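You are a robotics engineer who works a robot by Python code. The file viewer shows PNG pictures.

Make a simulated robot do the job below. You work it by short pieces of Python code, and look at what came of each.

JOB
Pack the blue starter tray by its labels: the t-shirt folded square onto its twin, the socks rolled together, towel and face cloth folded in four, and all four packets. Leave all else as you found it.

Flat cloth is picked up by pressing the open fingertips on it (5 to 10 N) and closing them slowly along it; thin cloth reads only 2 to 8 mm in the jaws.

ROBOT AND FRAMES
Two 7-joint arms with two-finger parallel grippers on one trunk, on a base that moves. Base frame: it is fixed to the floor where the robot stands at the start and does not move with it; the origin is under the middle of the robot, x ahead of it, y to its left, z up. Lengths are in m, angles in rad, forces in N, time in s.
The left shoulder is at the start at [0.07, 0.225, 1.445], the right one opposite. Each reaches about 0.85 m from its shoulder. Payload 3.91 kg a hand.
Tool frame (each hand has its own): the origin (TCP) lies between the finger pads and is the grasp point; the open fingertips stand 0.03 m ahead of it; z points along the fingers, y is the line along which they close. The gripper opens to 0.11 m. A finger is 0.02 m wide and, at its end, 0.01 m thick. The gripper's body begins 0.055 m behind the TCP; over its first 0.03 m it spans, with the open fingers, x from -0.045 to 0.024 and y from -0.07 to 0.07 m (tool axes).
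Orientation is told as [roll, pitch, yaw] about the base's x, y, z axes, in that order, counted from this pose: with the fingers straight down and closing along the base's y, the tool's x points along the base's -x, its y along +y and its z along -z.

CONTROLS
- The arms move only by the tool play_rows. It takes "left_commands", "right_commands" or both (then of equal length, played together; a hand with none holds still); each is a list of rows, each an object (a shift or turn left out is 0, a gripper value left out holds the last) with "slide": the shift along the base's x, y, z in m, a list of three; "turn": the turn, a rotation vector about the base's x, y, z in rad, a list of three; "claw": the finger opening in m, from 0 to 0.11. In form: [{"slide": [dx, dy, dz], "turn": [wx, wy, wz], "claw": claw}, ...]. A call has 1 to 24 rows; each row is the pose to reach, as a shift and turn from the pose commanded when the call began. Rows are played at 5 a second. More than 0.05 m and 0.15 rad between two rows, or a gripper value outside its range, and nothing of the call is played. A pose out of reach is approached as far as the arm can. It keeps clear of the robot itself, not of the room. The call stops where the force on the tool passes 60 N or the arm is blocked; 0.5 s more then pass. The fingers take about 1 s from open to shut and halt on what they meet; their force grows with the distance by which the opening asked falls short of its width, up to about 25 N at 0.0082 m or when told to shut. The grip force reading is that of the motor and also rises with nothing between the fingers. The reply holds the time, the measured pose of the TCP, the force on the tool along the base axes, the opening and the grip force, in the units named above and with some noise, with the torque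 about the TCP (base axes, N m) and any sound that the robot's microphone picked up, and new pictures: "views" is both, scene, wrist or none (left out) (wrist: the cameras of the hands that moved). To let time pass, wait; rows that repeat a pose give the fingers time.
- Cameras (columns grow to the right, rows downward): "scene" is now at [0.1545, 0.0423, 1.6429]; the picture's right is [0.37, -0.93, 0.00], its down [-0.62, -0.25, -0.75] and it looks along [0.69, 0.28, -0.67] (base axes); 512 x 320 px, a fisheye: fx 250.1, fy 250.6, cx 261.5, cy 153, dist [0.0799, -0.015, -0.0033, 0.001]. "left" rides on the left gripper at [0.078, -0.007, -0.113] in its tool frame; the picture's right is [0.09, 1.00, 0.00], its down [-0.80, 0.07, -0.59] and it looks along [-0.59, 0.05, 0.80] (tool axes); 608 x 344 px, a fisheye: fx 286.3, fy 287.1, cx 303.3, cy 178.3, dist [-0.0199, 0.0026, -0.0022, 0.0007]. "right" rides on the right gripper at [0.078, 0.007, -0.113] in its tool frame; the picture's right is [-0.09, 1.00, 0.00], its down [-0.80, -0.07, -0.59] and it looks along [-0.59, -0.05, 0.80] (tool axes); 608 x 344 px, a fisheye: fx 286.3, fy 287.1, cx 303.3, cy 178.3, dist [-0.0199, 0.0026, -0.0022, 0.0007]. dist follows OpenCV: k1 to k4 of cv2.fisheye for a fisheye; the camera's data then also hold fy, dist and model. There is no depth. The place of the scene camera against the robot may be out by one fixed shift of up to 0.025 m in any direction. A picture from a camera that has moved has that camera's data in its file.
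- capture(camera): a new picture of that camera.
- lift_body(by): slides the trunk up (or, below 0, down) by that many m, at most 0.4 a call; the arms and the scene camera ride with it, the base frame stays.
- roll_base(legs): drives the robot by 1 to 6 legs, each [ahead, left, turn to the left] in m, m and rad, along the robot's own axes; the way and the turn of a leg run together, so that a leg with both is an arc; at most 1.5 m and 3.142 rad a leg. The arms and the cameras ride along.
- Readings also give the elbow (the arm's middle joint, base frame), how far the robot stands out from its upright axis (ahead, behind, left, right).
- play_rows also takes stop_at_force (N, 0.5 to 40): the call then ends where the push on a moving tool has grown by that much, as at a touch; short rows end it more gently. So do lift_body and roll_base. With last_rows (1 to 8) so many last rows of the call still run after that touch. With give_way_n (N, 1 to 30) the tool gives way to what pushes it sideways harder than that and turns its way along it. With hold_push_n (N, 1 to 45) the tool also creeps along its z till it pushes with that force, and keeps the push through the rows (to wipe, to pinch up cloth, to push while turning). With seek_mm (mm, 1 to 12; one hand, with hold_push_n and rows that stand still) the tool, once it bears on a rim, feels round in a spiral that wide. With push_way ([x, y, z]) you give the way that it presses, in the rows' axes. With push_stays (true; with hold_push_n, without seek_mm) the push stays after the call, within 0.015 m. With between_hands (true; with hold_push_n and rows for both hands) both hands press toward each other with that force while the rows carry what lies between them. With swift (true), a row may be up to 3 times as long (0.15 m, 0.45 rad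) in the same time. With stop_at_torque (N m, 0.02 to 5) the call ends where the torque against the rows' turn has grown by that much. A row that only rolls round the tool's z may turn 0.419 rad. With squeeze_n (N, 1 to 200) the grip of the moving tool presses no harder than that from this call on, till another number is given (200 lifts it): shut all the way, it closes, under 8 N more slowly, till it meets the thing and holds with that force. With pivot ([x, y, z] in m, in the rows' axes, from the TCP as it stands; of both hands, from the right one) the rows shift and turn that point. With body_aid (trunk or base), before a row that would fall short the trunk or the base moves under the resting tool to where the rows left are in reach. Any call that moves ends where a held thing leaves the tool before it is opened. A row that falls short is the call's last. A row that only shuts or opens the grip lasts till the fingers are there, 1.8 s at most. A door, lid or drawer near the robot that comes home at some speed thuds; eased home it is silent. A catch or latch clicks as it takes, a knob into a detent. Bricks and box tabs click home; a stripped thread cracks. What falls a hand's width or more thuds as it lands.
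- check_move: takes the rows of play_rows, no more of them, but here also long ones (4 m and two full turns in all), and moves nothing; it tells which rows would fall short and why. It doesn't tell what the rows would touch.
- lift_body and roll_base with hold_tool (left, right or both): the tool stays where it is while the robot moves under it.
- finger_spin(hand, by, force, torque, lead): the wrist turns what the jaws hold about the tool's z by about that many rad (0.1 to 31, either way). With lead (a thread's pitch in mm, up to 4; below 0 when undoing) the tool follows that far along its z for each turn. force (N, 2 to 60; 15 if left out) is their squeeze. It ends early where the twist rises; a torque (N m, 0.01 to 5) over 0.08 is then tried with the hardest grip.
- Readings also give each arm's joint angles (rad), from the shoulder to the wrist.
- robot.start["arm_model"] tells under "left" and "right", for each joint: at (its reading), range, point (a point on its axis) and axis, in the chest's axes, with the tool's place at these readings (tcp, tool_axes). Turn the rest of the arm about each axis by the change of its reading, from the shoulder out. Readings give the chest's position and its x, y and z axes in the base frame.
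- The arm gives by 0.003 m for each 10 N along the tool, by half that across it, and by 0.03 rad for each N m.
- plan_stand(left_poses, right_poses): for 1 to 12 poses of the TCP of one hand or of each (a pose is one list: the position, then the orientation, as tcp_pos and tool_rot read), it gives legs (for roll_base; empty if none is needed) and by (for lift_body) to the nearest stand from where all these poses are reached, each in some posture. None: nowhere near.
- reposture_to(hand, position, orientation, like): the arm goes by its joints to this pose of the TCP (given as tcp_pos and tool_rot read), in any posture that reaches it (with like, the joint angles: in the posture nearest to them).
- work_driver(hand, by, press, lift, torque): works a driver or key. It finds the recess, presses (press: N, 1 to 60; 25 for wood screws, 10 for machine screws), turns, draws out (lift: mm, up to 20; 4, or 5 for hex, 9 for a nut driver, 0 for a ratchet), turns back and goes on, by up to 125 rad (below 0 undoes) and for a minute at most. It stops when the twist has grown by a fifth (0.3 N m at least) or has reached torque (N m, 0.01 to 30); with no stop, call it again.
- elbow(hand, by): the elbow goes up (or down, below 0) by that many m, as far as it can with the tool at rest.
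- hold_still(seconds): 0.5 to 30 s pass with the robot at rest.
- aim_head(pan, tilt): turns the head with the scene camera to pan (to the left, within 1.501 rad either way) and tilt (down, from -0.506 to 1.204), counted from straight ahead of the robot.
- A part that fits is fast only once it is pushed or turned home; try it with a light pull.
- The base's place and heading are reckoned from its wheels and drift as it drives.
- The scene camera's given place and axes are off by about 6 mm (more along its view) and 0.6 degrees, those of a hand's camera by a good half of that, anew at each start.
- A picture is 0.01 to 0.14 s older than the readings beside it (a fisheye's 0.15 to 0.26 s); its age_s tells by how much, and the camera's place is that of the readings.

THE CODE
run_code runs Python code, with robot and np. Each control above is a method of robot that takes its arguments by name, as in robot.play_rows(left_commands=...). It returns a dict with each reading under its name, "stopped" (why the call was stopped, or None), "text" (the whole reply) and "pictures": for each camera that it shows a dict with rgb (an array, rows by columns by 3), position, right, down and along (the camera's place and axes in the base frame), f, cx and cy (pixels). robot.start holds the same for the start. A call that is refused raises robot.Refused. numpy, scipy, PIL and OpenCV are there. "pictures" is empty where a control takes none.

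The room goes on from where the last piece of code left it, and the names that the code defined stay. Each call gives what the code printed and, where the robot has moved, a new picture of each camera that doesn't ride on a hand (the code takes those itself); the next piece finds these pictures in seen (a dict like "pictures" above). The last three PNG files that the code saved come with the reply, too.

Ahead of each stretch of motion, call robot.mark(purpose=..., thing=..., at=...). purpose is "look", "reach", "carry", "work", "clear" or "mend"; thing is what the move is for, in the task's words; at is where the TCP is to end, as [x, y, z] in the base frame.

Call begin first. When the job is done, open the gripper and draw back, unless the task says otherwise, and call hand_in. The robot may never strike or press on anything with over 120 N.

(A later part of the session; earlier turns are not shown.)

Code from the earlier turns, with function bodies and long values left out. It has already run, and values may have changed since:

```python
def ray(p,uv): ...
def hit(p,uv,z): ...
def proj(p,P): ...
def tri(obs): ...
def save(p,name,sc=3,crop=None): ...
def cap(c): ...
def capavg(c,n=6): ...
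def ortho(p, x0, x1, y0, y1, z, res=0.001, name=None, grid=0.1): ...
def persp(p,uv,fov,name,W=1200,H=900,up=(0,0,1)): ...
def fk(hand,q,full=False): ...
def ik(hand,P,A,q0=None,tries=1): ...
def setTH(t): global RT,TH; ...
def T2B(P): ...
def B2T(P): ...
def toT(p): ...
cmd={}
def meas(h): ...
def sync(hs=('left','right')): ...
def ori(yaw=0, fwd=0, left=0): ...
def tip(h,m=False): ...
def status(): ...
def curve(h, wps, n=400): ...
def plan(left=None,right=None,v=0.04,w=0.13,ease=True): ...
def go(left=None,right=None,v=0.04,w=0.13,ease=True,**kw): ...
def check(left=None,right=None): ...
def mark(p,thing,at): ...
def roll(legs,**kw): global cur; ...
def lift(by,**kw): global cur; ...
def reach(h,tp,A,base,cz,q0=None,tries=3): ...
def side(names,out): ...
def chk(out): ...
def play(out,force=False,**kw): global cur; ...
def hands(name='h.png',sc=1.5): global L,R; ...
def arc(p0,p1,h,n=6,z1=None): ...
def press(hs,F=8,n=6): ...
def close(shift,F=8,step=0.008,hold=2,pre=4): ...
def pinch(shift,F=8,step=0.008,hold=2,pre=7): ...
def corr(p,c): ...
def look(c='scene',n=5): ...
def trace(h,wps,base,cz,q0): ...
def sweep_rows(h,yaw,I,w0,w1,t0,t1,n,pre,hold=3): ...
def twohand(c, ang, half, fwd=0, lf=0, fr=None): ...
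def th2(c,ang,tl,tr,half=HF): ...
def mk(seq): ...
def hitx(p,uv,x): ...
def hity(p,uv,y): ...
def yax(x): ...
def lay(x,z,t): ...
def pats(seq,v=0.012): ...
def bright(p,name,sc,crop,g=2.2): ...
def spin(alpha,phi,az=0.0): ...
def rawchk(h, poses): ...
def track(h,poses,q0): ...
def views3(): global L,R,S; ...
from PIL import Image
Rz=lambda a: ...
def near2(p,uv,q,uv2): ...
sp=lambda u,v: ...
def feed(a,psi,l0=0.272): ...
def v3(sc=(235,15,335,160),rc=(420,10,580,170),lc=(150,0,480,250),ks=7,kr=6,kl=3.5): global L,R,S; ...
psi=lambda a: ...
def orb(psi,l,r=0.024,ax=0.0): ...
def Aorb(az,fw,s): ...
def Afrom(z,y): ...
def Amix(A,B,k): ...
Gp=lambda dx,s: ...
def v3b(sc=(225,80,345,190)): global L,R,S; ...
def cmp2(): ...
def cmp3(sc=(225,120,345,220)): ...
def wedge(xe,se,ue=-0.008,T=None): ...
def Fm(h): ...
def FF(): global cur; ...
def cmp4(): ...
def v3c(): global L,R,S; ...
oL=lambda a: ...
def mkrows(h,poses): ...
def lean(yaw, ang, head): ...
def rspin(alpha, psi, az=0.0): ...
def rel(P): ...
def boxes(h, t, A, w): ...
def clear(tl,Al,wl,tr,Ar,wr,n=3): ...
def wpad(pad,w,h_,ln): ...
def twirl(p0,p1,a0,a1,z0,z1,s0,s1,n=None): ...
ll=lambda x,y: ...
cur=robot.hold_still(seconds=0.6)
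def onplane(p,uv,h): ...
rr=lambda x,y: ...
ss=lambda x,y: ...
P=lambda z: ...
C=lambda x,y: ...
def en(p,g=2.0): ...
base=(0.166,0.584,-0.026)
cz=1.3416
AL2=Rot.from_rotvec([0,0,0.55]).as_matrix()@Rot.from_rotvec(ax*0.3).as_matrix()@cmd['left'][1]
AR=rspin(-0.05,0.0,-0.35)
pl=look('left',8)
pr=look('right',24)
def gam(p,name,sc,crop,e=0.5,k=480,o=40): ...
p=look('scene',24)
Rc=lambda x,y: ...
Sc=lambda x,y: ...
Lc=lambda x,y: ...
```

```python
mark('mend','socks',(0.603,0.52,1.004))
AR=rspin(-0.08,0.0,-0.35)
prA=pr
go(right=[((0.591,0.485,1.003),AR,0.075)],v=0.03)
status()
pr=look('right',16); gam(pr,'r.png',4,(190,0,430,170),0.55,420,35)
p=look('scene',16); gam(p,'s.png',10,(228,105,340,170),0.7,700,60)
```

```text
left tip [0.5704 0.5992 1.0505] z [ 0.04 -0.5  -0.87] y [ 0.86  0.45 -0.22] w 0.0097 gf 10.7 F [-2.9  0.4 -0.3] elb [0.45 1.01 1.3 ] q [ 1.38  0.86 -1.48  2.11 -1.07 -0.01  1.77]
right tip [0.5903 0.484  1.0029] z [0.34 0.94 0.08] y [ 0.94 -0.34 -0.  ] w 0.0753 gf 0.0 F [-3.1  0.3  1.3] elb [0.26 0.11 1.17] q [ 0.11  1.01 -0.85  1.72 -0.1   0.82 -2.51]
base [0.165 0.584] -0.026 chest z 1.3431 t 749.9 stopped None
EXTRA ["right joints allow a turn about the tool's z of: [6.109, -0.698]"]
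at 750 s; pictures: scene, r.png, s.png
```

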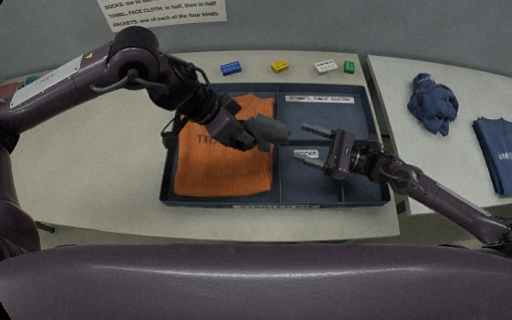

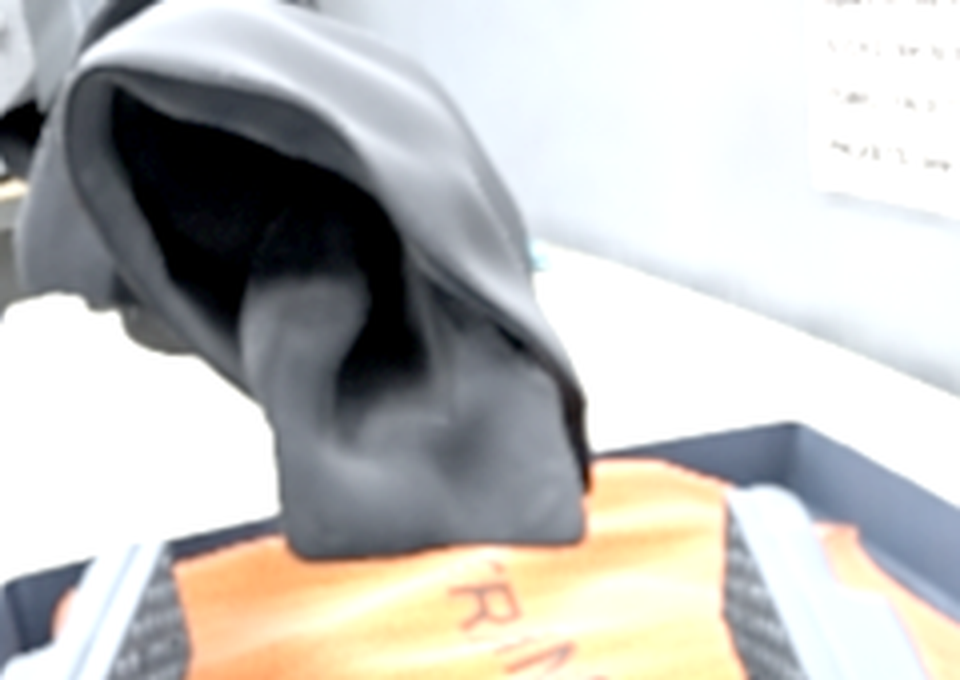

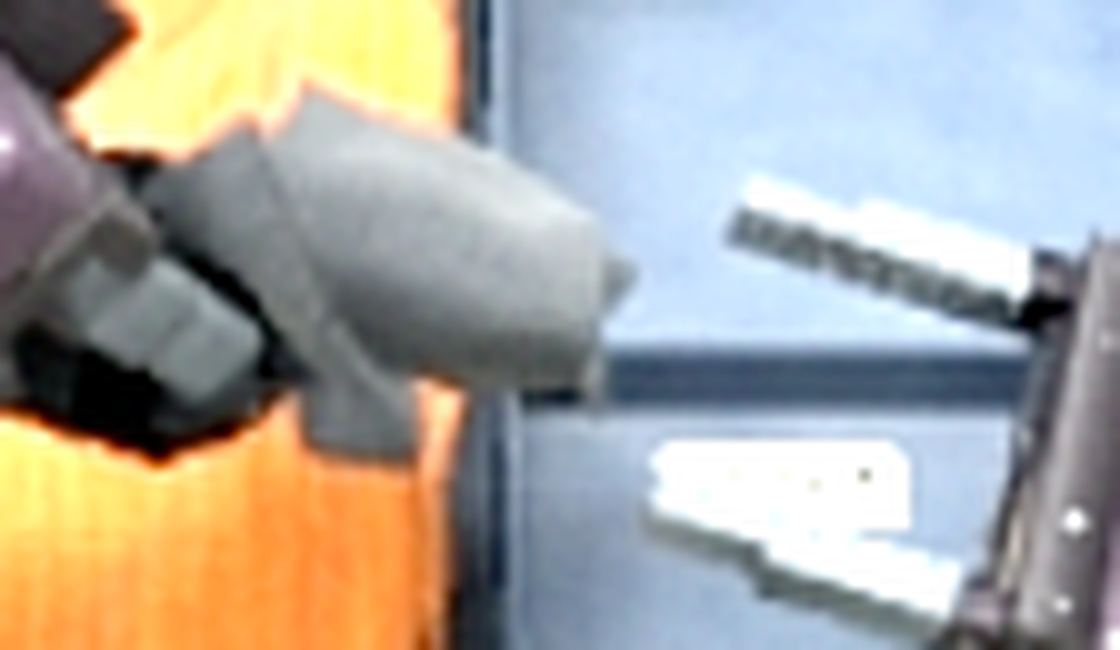

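```python
u=np.array([0.343,0.939,0]); n=np.array([0.939,-0.343,0]); o=np.array([0.591,0.485,0])
Pq=lambda a,b,z:o+a*u+b*n+[0,0,z]
mark('mend','socks',Pq(0.07,0.022,1.014))
go(right=[(Pq(0.038,0.0,1.010),AR,0.068),(Pq(0.044,0.006,1.011),AR,0.052),(Pq(0.054,0.014,1.012),AR,0.036),(Pq(0.07,0.021,1.015),AR,0.024)],v=0.012)
status()
pr=look('right',12); gam(pr,'r.png',4,(190,0,430,190),0.55,420,35)
p=look('scene',12); gam(p,'s.png',10,(228,105,340,170),0.7,700,60)
```

```text
left tip [0.5706 0.5996 1.0505] z [ 0.04 -0.5  -0.86] y [ 0.86  0.45 -0.22] w 0.0097 gf 10.6 F [-2.9  0.6 -0.4] elb [0.45 1.01 1.3 ] q [ 1.38  0.86 -1.48  2.11 -1.07 -0.01  1.77]
right tip [0.6343 0.5428 1.0151] z [0.34 0.94 0.08] y [ 0.94 -0.34  0.  ] w 0.0226 gf 0.0 F [-2.3  0.2  0.5] elb [0.29 0.14 1.14] q [ 0.27  0.85 -0.91  1.66 -0.17  0.69 -2.52]
base [0.165 0.584] -0.026 chest z 1.3431 t 752.1 stopped None
EXTRA ["right joints allow a turn about the tool's z of: [6.109, -1.222]"]
at 752 s; pictures: scene, r.png, s.png
```

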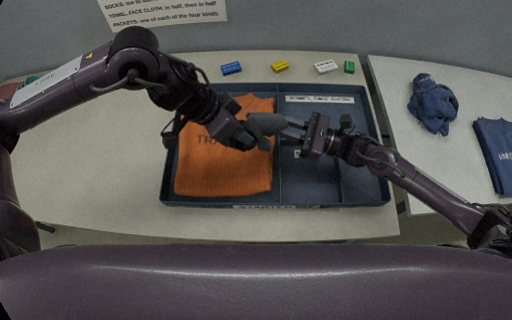

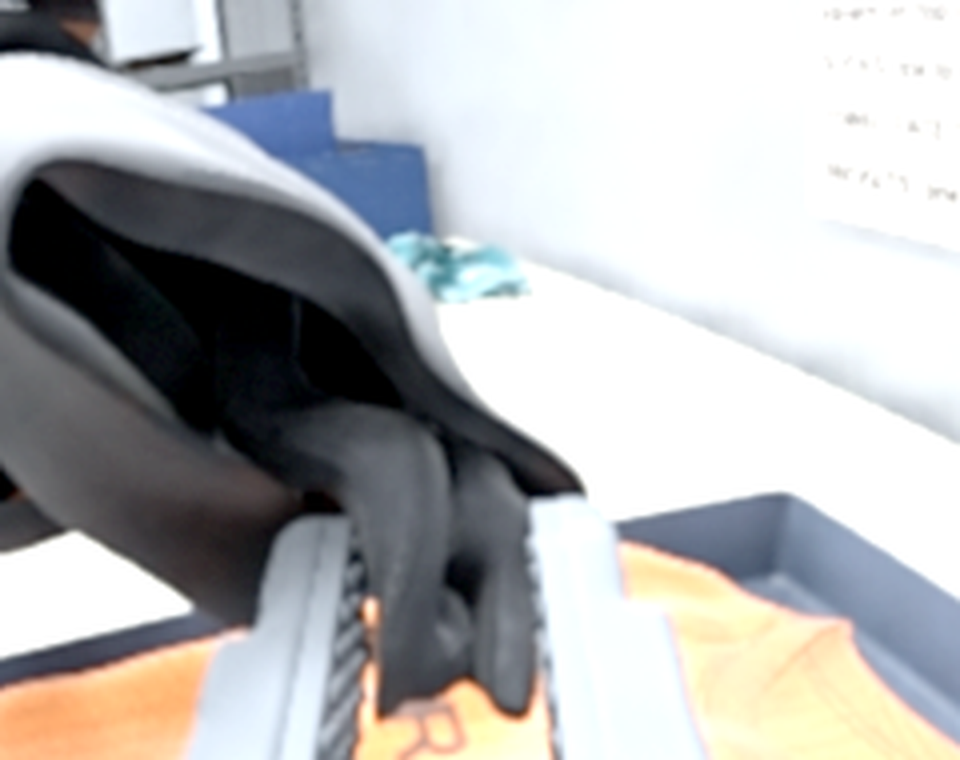

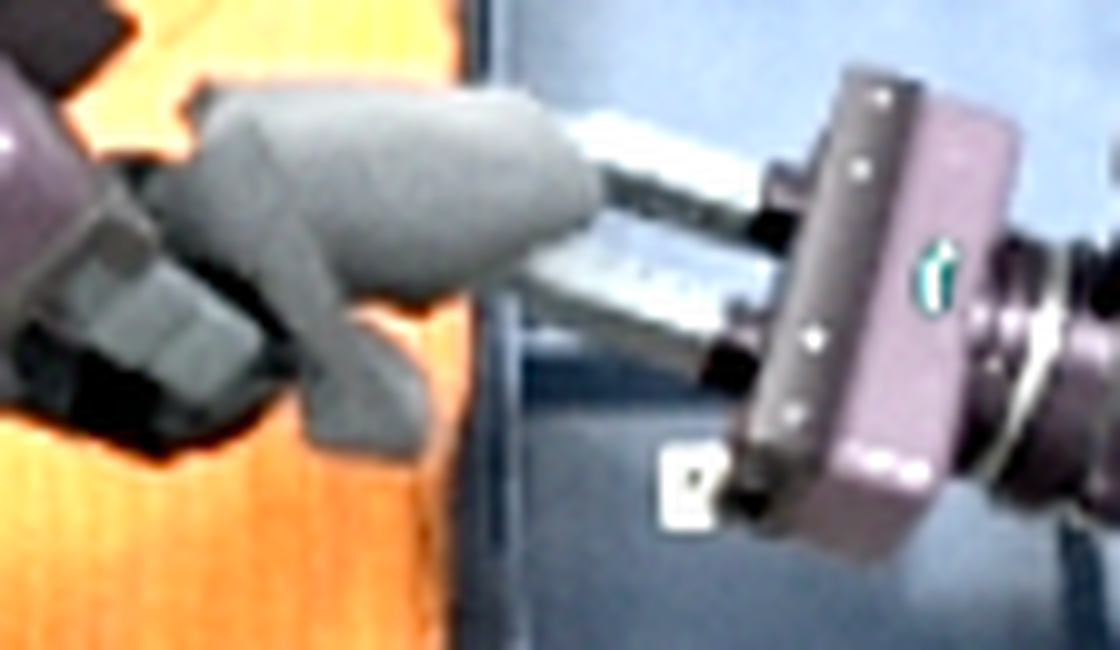

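```python
Rc=lambda x,y:(190+x/4-0.5,y/4-0.5); Sc=lambda x,y:(228+x/10-0.5,105+y/10-0.5)
def ab(P): return np.round([(P-o)@u,(P-o)@n,P[2]],3)
for nm,a,b in [('e1',(385,265),(600,175)),('e1b',(385,265),(520,95)),('e2',(470,410),(600,175)),('e2b',(470,410),(520,95)),('e3',(578,490),(520,95)),('crease',(30,170),(560,235)),('crease2',(30,170),(600,200)),('fartip',(535,500),(520,140))]:
    P_,e=near2(pr,Rc(*a),p,Sc(*b)); print(nm,np.round(P_,3),ab(P_),round(e,3))
pl=look('left',12); gam(pl,'l.png',4,(200,50,420,220),0.55,420,35)
im=Image.open('l.png'); 
pts=[tip('right')+cmd['right'][1]@np.array([0,s,0]) for s in (-0.022,-0.012,0.012,0.022)]
print((proj(pl,np.array(pts))-[200,50])*4)
print((proj(p,np.array(pts))-[228,105])*10)
```

```text
e1 [0.614 0.515 1.058] [0.036 0.011 1.058] 0.018
e1b [0.625 0.533 1.06 ] [0.057 0.015 1.06 ] 0.002
e2 [0.622 0.513 1.042] [0.037 0.02  1.042] 0.014
e2b [0.636 0.532 1.041] [0.06  0.026 1.041] 0.002
e3 [0.648 0.53  1.027] [0.062 0.038 1.027] 0.001
crease [0.583 0.529 1.076] [ 0.039 -0.023  1.076] 0.011
crease2 [0.586 0.521 1.078] [ 0.032 -0.017  1.078] 0.004
fartip [0.639 0.53  1.025] [0.059 0.03  1.025] 0.006
[[501.7507 411.7469]
 [527.3654 438.4763]
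 [583.1979 497.2362]
 [604.2874 519.6112]]
[[432.3859 235.1166]
 [444.7477 201.702 ]
 [473.5733 123.7778]
 [485.2371  92.2441]]
at 752 s; pictures: l.png
```

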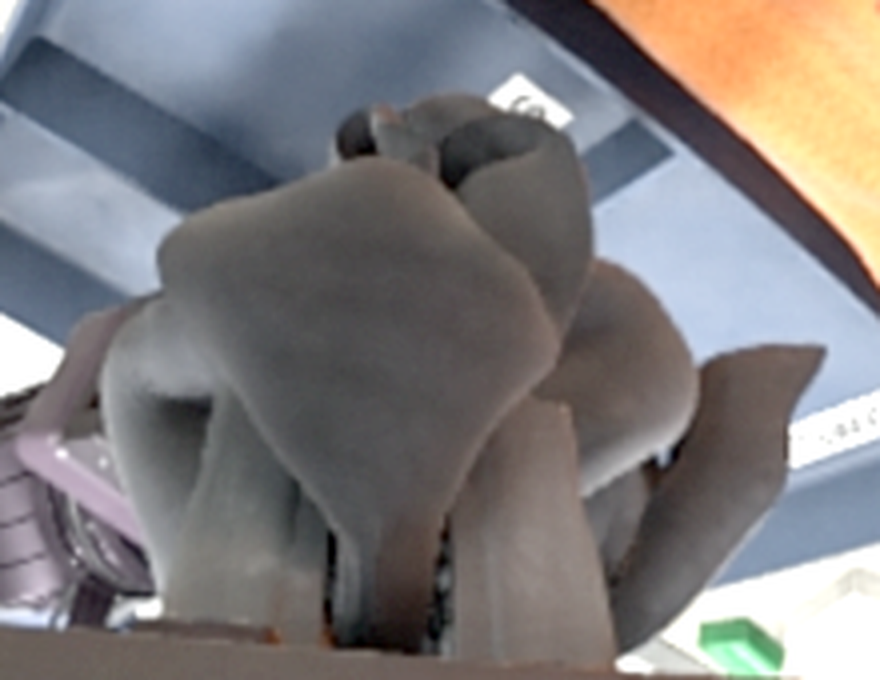

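```python
AR2=rspin(-0.08,-0.35,-0.35)
mark('mend','socks',Pq(0.075,0.038,1.026))
go(right=[(Pq(0.066,0.022,1.005),AR,0.026),(Pq(0.066,0.04,1.005),AR,0.062),(Pq(0.074,0.039,1.026),AR2,0.062)],v=0.012)
status()
pr=look('right',12); gam(pr,'r.png',4,(170,0,430,190),0.55,420,35)
p=look('scene',12); gam(p,'s.png',10,(228,100,340,170),0.7,700,60)
```

```text
left tip [0.5705 0.5996 1.0506] z [ 0.04 -0.5  -0.86] y [ 0.86  0.45 -0.22] w 0.0097 gf 10.7 F [-2.7  0.3 -0.9] elb [0.45 1.01 1.3 ] q [ 1.38  0.86 -1.48  2.11 -1.07 -0.01  1.77]
right tip [0.6528 0.5404 1.0264] z [0.34 0.94 0.08] y [ 0.87 -0.35  0.34] w 0.0616 gf 0.0 F [-1.7  0.2  0.8] elb [0.31 0.14 1.15] q [ 0.36  0.86 -0.98  1.65 -0.11  0.68 -2.79]
base [0.165 0.584] -0.026 chest z 1.3431 t 754.4 stopped None
EXTRA ["right joints allow a turn about the tool's z of: [6.283, -0.873]"]
at 755 s; pictures: scene, r.png, s.png
```

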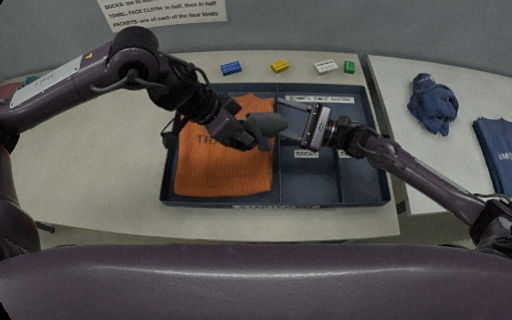

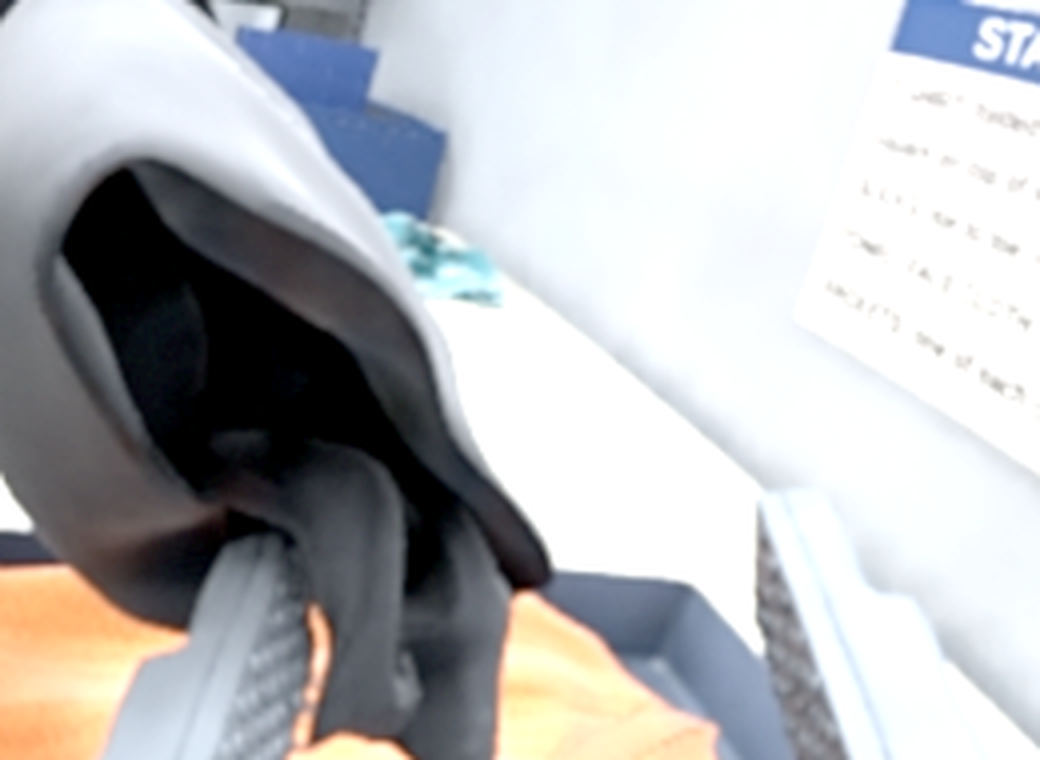

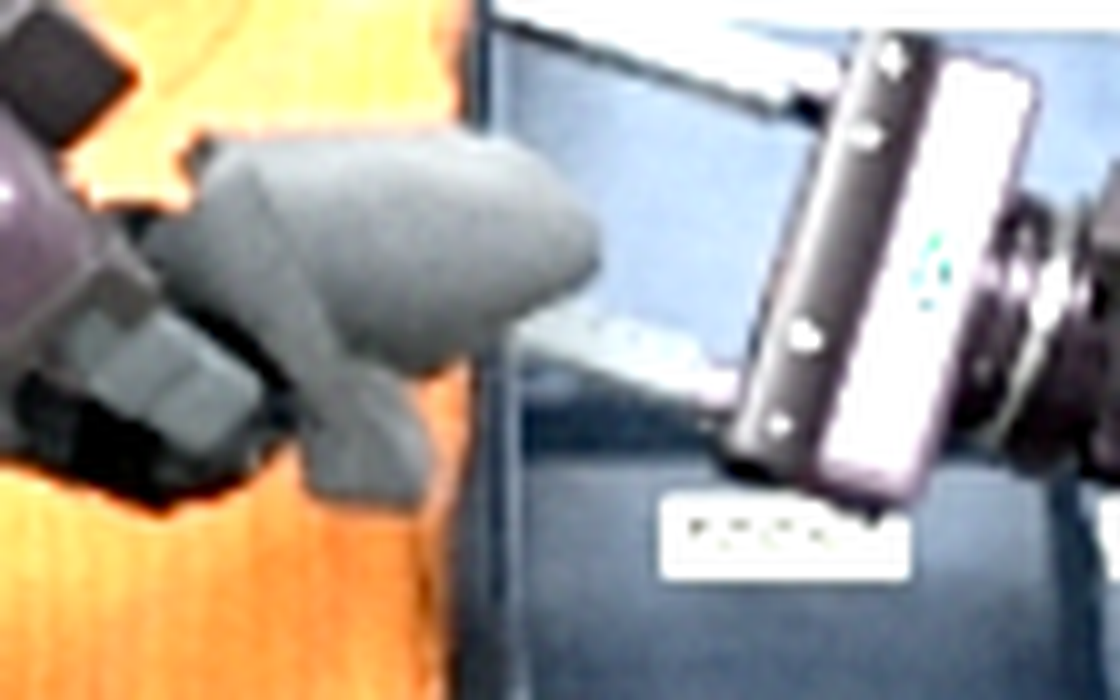

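```python
mark('mend','socks',Pq(0.083,0.031,1.025))
go(right=[(Pq(0.076,0.036,1.026),AR2,0.04),(Pq(0.083,0.033,1.026),AR2,0.022),(Pq(0.086,0.032,1.026),AR2,0.0125)],v=0.012,ease=False)
play({'right':[(cmd['right'][0],AR2,0.0)]},force=True,squeeze_n=20)
status()
pr=look('right',12); gam(pr,'r.png',4,(170,0,430,190),0.55,420,35)
p=look('scene',12); gam(p,'s.png',10,(228,100,340,170),0.7,700,60)
```

```text
left tip [0.5706 0.5996 1.0505] z [ 0.04 -0.5  -0.86] y [ 0.86  0.45 -0.22] w 0.0097 gf 10.3 F [-2.1  0.2 -0.2] elb [0.45 1.01 1.3 ] q [ 1.38  0.86 -1.48  2.11 -1.07 -0.01  1.77]
right tip [0.6506 0.5539 1.026 ] z [0.34 0.94 0.08] y [ 0.87 -0.35  0.34] w 0.0027 gf 24.6 F [-1.8 -0.7  0.7] elb [0.31 0.14 1.15] q [ 0.37  0.84 -1.    1.65 -0.11  0.66 -2.8 ]
base [0.165 0.584] -0.026 chest z 1.3431 t 757.2 stopped None
EXTRA ["right joints allow a turn about the tool's z of: [6.283, -0.873]"]
at 757 s; pictures: scene, r.png, s.png
```

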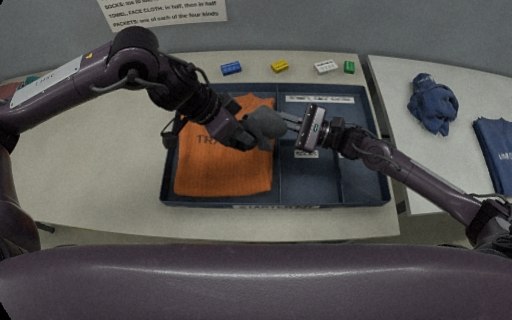

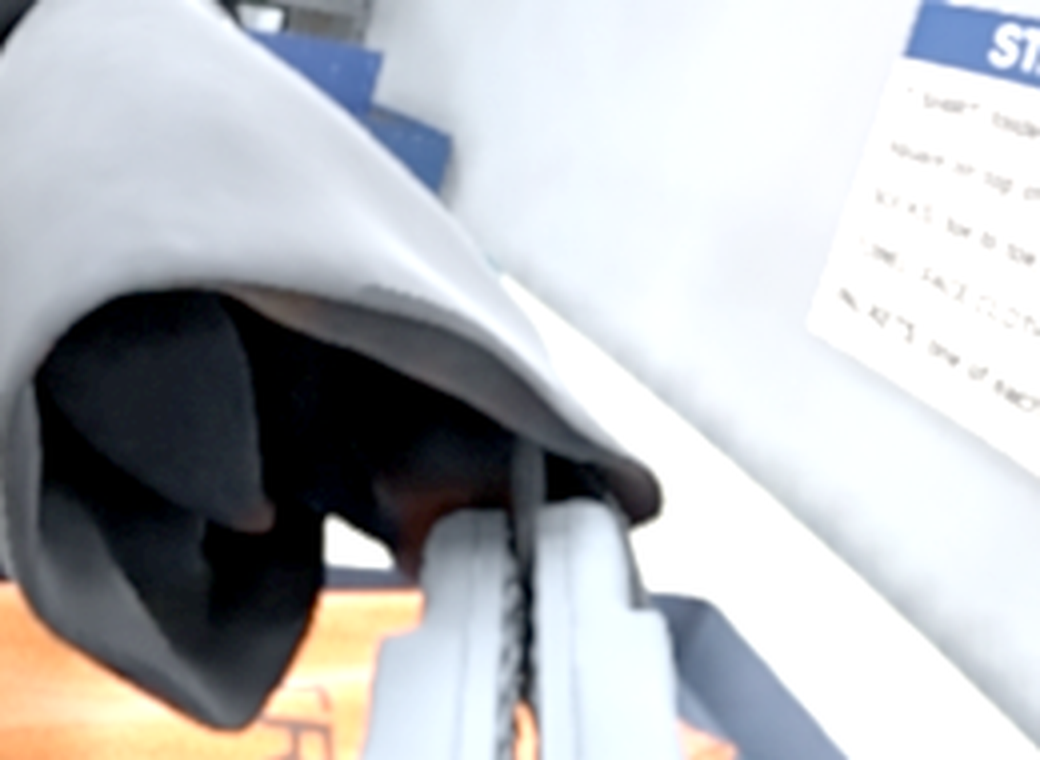

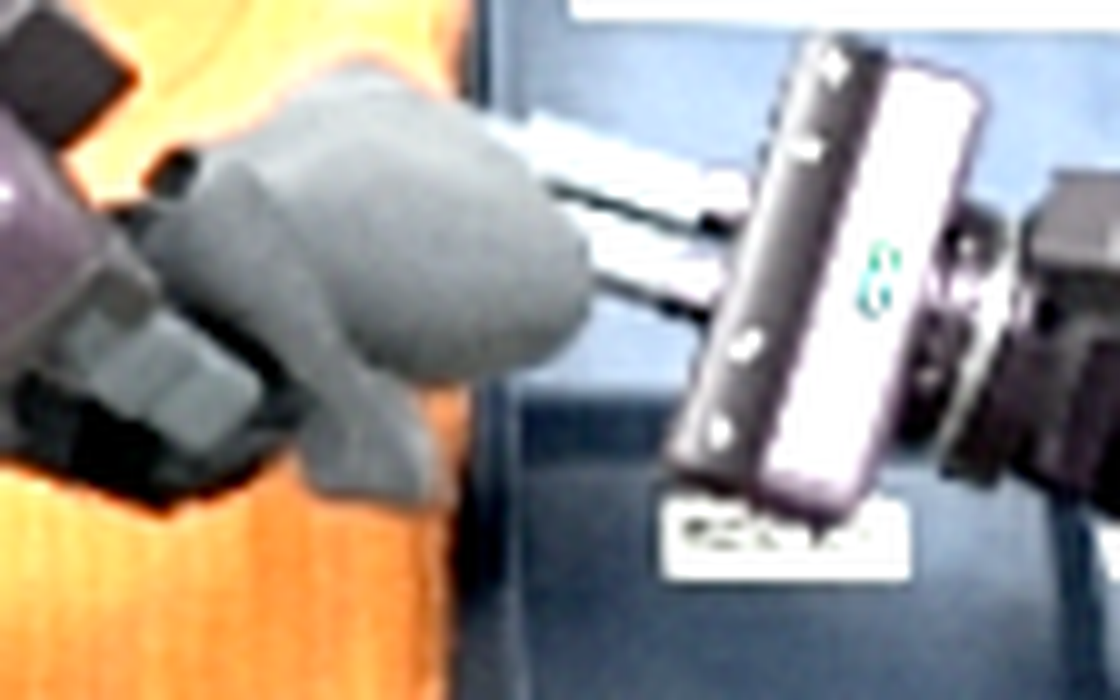

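```python
mark('mend','socks',Pq(0.045,0.03,1.02))
go(right=[(Pq(0.045,0.03,1.02),AR2,0.0)],v=0.015)
status()
pr=look('right',12); gam(pr,'r.png',4,(170,0,430,190),0.55,420,35)
p=look('scene',12); gam(p,'s.png',10,(228,100,340,170),0.7,700,60)
pl=look('left',12); gam(pl,'l.png',4,(200,50,440,220),0.55,420,35)
```

```text
left tip [0.5707 0.5994 1.0506] z [ 0.04 -0.5  -0.86] y [ 0.86  0.45 -0.22] w 0.0097 gf 10.8 F [-1.3 -0.2 -1.1] elb [0.45 1.01 1.3 ] q [ 1.38  0.86 -1.48  2.11 -1.07 -0.01  1.77]
right tip [0.6346 0.5156 1.0206] z [0.34 0.94 0.08] y [ 0.87 -0.35  0.34] w 0.0027 gf 25.1 F [-2.1 -0.4  0.2] elb [0.29 0.12 1.16] q [ 0.29  0.92 -0.94  1.68 -0.1   0.74 -2.8 ]
base [0.165 0.584] -0.026 chest z 1.3425 t 758.3 stopped None
EXTRA ["right joints allow a turn about the tool's z of: [6.283, -0.524]"]
at 759 s; pictures: scene, r.png, s.png, l.png
```

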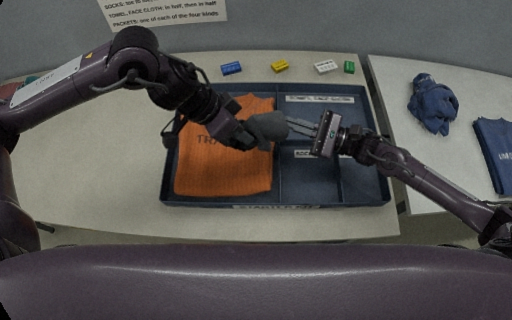

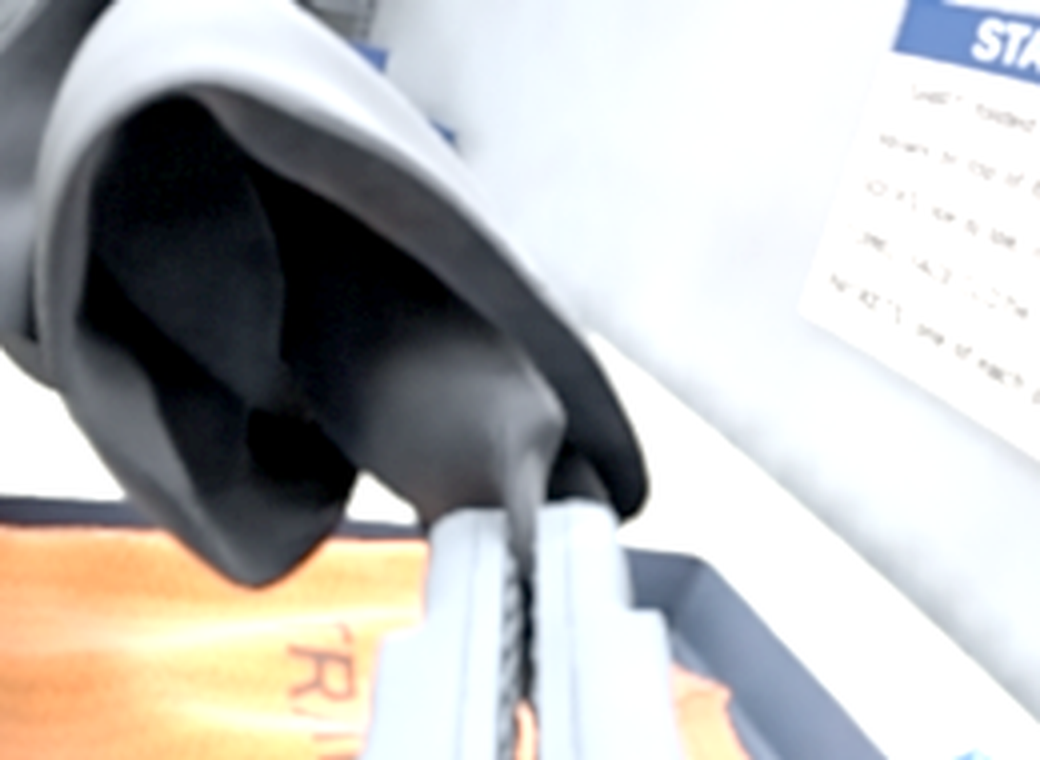

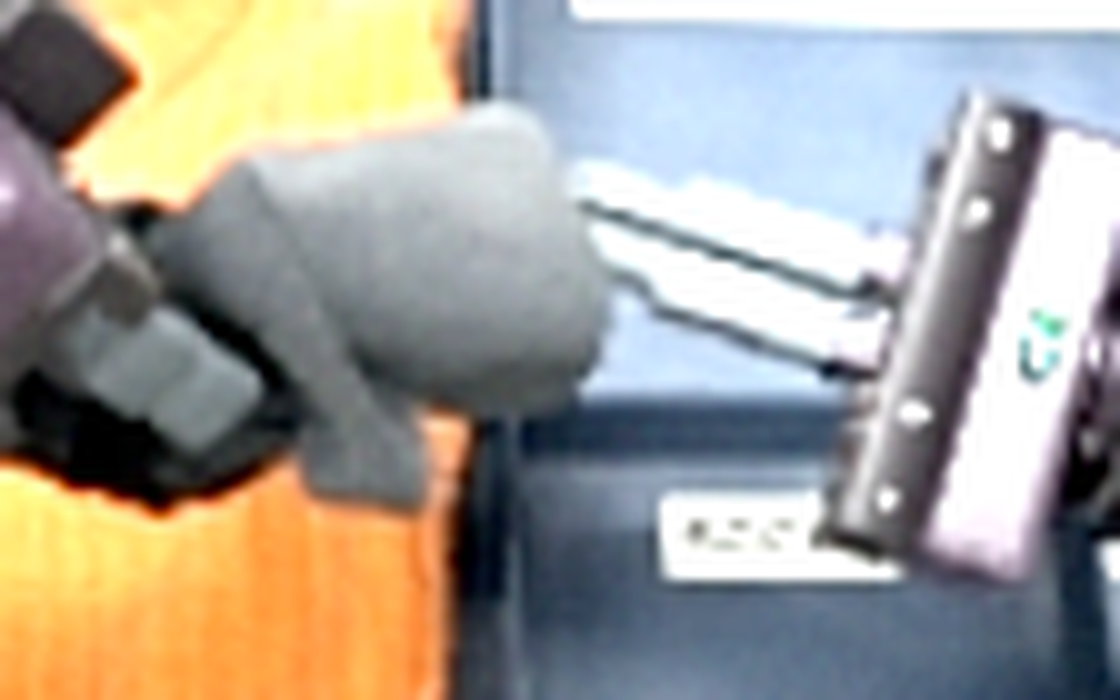

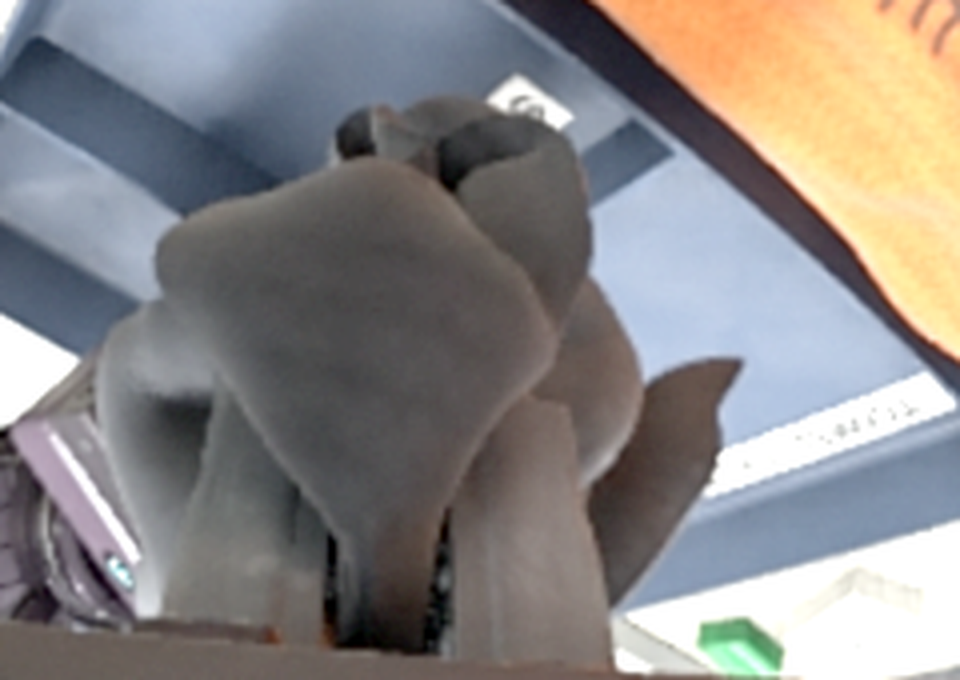

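```python
Rc=lambda x,y:(170+x/4-0.5,y/4-0.5); Sc=lambda x,y:(228+x/10-0.5,100+y/10-0.5); Lc=lambda x,y:(200+x/4-0.5,50+y/4-0.5)
for nm,a,b in [('corner',(648,490),(525,108)),('corner2',(648,490),(500,100)),('chamfer',(585,335),(550,160)),('crease',(170,80),(600,330)),('crease2',(170,80),(585,380)),('heel low',(255,585),(520,410))]:
    P_,e=near2(pr,Rc(*a),p,Sc(*b)); print(nm,np.round(P_,3),round(e,3))
for b in [(250,158),(300,150),(200,190),(260,200)]:
    P_,e=near2(pl,Lc(743,360),p,Sc(*b)); print('tip2',np.round(P_,3),round(e,3))
print(reach('right',(0.63,0.55,1.035),rspin(-0.05,-0.3,0.1),base,cz,cur['right_joint angles'],1))
for ps in (1.5,3,4.5,6): print(reach('right',(0.60,0.56,1.05),rspin(-0.05,ps,0.0),base,cz,np.array(cur['right_joint angles'])+[0,0,0,0,0,0,ps*0.9],1), clear(tip('left'),cmd['left'][1],0.01,(0.60,0.56,1.05),rspin(-0.05,ps,0.0),0.005,2))
```

```text
corner [0.657 0.528 1.029] 0.0
corner2 [0.661 0.534 1.027] 0.0
chamfer [0.632 0.524 1.05 ] 0.01
crease [0.571 0.521 1.074] 0.009
crease2 [0.567 0.524 1.072] 0.019
heel low [0.594 0.532 1.003] 0.012
tip2 [0.647 0.594 1.009] 0.018
tip2 [0.658 0.582 0.996] 0.018
tip2 [0.633 0.606 1.02 ] 0.012
tip2 [0.643 0.592 1.005] 0.007
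(np.float64(0.0), array([ 0.8 ,  0.78, -1.29,  1.39, -0.47,  1.07, -2.83]), array([0.39, 0.16, 1.19]))
(np.float64(0.0), array([ 0.53,  0.85, -1.01,  1.63, -0.52,  0.86, -1.06]), array([0.34, 0.14, 1.17])) [(0.036, 'Lf2', 'Rf2'), (0.037, 'Lf1', 'Rf1')]
(np.float64(0.0), array([ 0.51,  0.84, -0.98,  1.62, -0.55,  0.85,  0.42]), array([0.33, 0.14, 1.16])) [(0.035, 'Lf2', 'Rf1'), (0.036, 'Lf1', 'Rf1')]
(np.float64(0.0), array([ 0.5 ,  0.83, -0.95,  1.62, -0.59,  0.85,  1.9 ]), array([0.33, 0.14, 1.16])) [(0.035, 'Lf2', 'Rf1'), (0.036, 'Lf1', 'Rf1')]
(np.float64(0.0), array([ 0.24,  0.41, -0.25,  1.46, -1.4 ,  0.49,  2.97]), array([0.31, 0.24, 1.08])) [(0.034, 'Lf2', 'Rf2'), (0.036, 'Lf1', 'Rf2')]
at 759 s; pictures: none, as the robot has not moved
```

```python
AR3=rspin(-0.03,-0.3,0.1)
mark('mend','socks',(0.647,0.563,1.028))
go(right=[((0.636,0.513,1.024),rspin(-0.05,-0.33,-0.05),0.0)],v=0.015,ease=False)
go(right=[((0.653,0.516,1.028),AR3,0.046),((0.652,0.535,1.028),AR3,0.05),((0.648,0.563,1.028),AR3,0.05)],v=0.012,squeeze_n=30)
status()
pr=look('right',12); gam(pr,'r.png',4,(170,0,430,190),0.55,420,35)
p=look('scene',12); gam(p,'s.png',10,(228,100,340,170),0.7,700,60)
```

```text
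left tip [0.5702 0.6002 1.0506] z [ 0.04 -0.5  -0.86] y [ 0.86  0.45 -0.22] w 0.0097 gf 10.2 F [-0.3  0.1  0.5] elb [0.45 1.01 1.31] q [ 1.4   0.86 -1.5   2.12 -1.06 -0.    1.78]
right tip [0.648  0.5619 1.0278] z [-0.1   0.99  0.03] y [0.95 0.09 0.29] w 0.0495 gf 0.1 F [-2.5  0.2  2.8] elb [0.41 0.16 1.2 ] q [ 0.88  0.73 -1.41  1.34 -0.35  1.07 -2.75]
base [0.165 0.584] -0.026 chest z 1.3427 t 761.8 stopped None
EXTRA ["right joints allow a turn about the tool's z of: [6.283, -1.396]"]
at 763 s; pictures: scene, r.png, s.png
```

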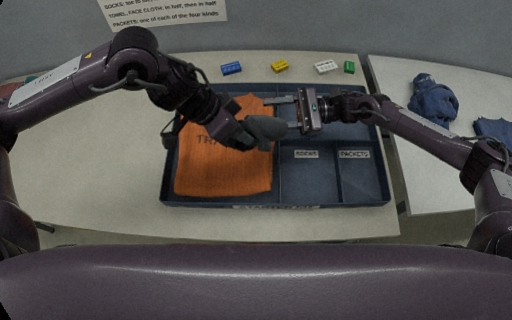

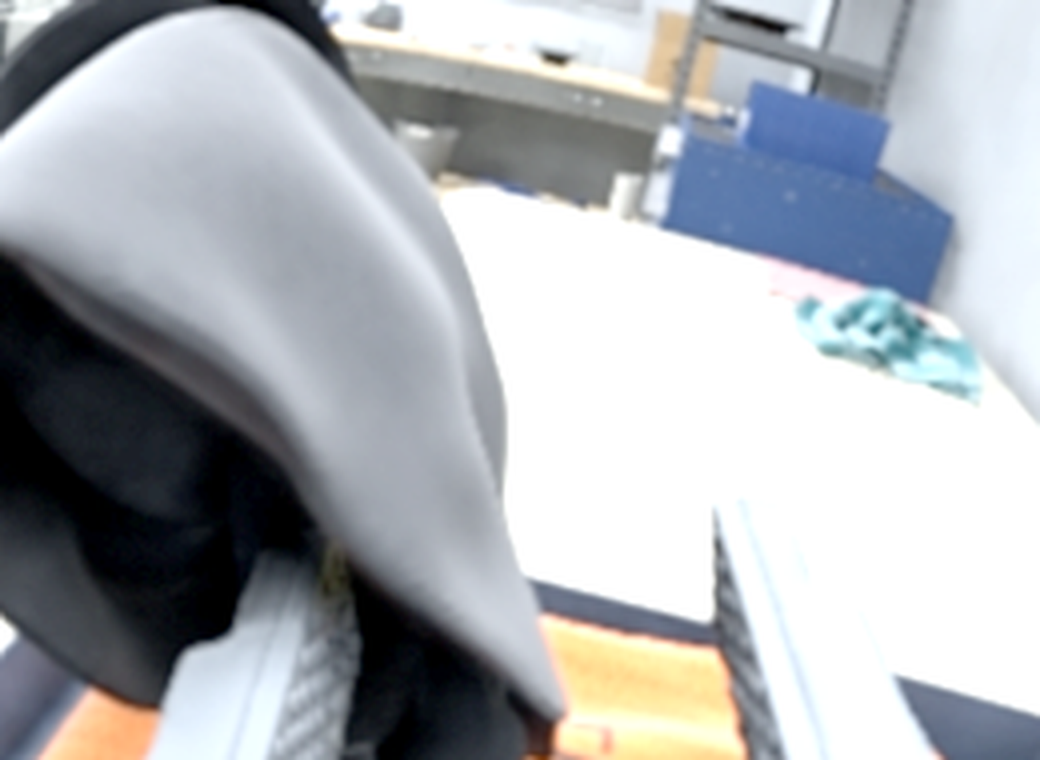

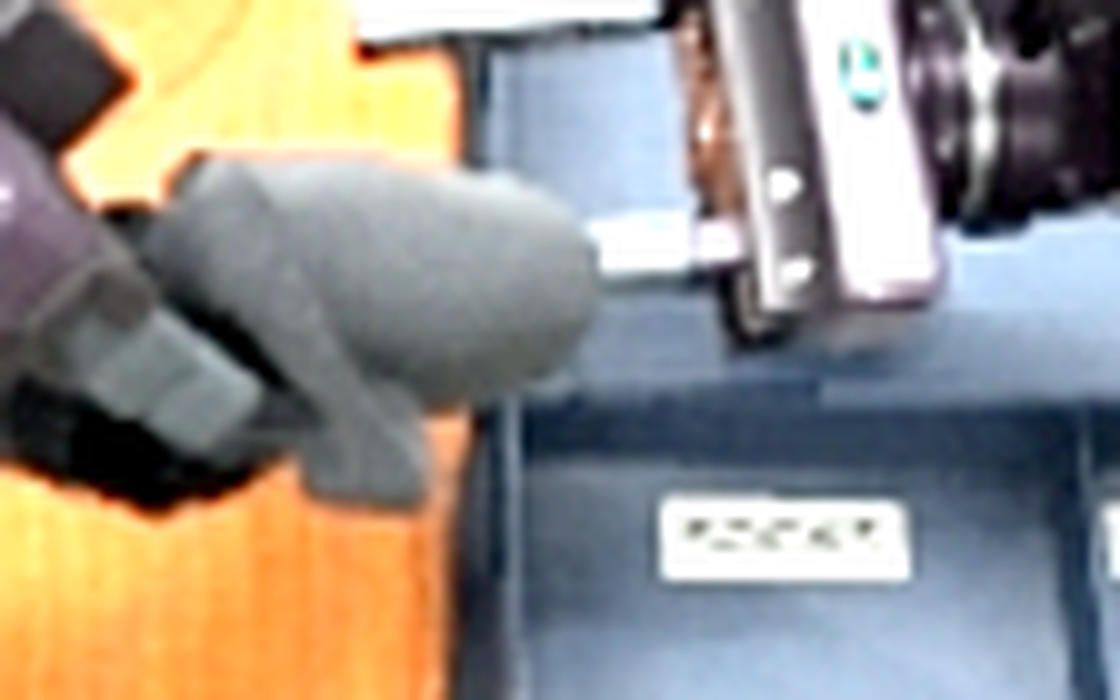

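```python
mark('mend','socks',(0.634,0.566,1.026))
go(right=[((0.641,0.565,1.027),AR3,0.03),((0.634,0.566,1.026),AR3,0.0125)],v=0.012,ease=False)
play({'right':[(cmd['right'][0],AR3,0.0)]},force=True,squeeze_n=20)
status()
pr=look('right',12); gam(pr,'r.png',4,(170,0,430,210),0.55,420,35)
```

```text
left tip [0.5702 0.6001 1.0506] z [ 0.04 -0.5  -0.86] y [ 0.86  0.45 -0.22] w 0.0097 gf 10.6 F [0.3 0.7 1.1] elb [0.45 1.01 1.31] q [ 1.4   0.86 -1.5   2.12 -1.06 -0.    1.78]
right tip [0.6346 0.5647 1.0259] z [-0.1   0.99  0.03] y [0.95 0.09 0.29] w 0.0027 gf 20.7 F [-0.4  0.5  2. ] elb [0.4  0.16 1.19] q [ 0.86  0.76 -1.41  1.39 -0.34  1.04 -2.75]
base [0.165 0.584] -0.026 chest z 1.3427 t 764.5 stopped None
EXTRA ["right joints allow a turn about the tool's z of: [6.283, -1.396]"]
at 765 s; pictures: scene, r.png
```

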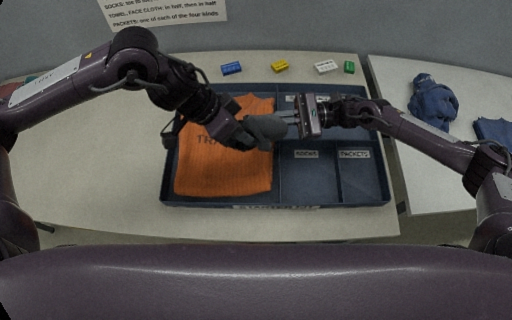

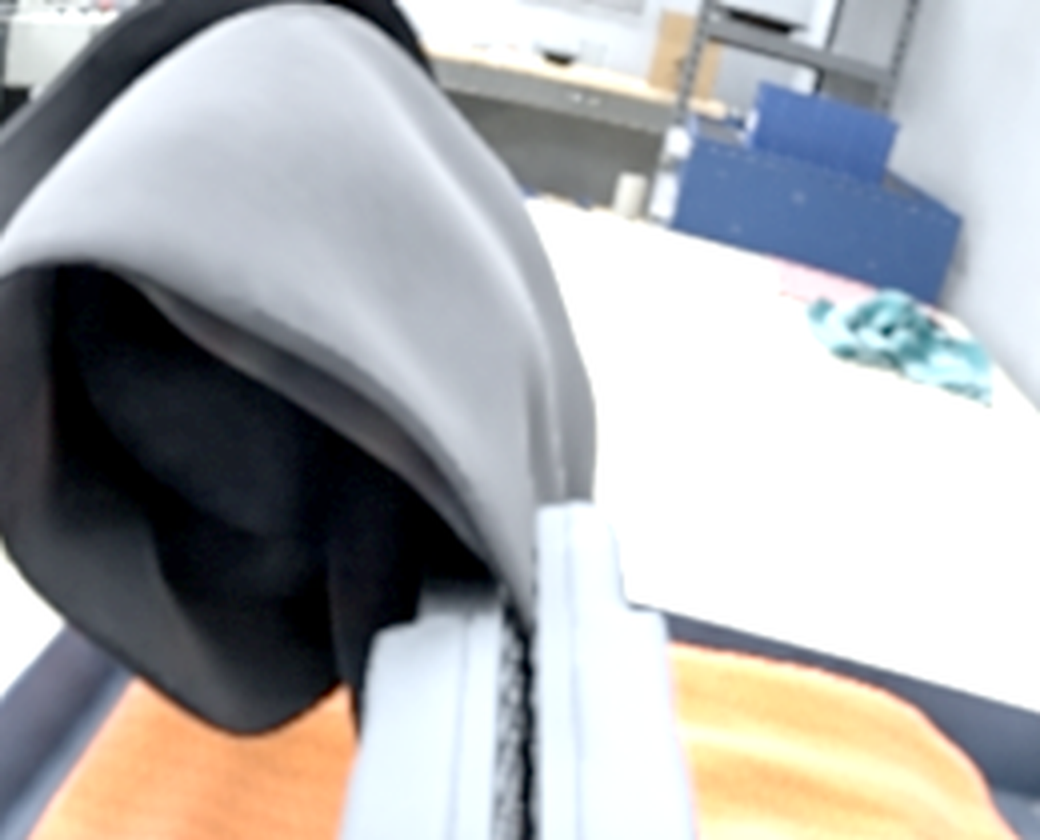

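```python
mark('mend','socks',(0.60,0.567,1.043))
go(right=[((0.624,0.563,1.028),rspin(-0.03,0.7,0.05),0.0),((0.612,0.563,1.035),rspin(-0.03,1.7,0.0),0.0),((0.603,0.565,1.042),rspin(-0.03,2.6,-0.05),0.0)],v=0.012,w=0.14)
status()
pr=look('right',12); gam(pr,'r.png',4,(170,0,430,210),0.55,420,35)
p=look('scene',12); gam(p,'s.png',10,(228,100,340,170),0.7,700,60)
```

```text
left tip [0.5703 0.6004 1.0508] z [ 0.04 -0.5  -0.86] y [ 0.86  0.45 -0.22] w 0.0097 gf 10.7 F [0.7 0.5 1.3] elb [0.45 1.02 1.31] q [ 1.4   0.86 -1.5   2.12 -1.06 -0.    1.78]
right tip [0.6035 0.5633 1.0416] z [0.05 1.   0.03] y [-0.85  0.06 -0.52] w 0.0027 gf 21.2 F [-0.1 -1.4  0.2] elb [0.31 0.17 1.12] q [ 0.29  0.68 -0.6   1.6  -0.9   0.69 -0.2 ]
base [0.165 0.584] -0.026 chest z 1.3427 t 769.9 stopped None
EXTRA ["right joints allow a turn about the tool's z of: [3.316, -3.84]"]
at 770 s; pictures: scene, r.png, s.png
```

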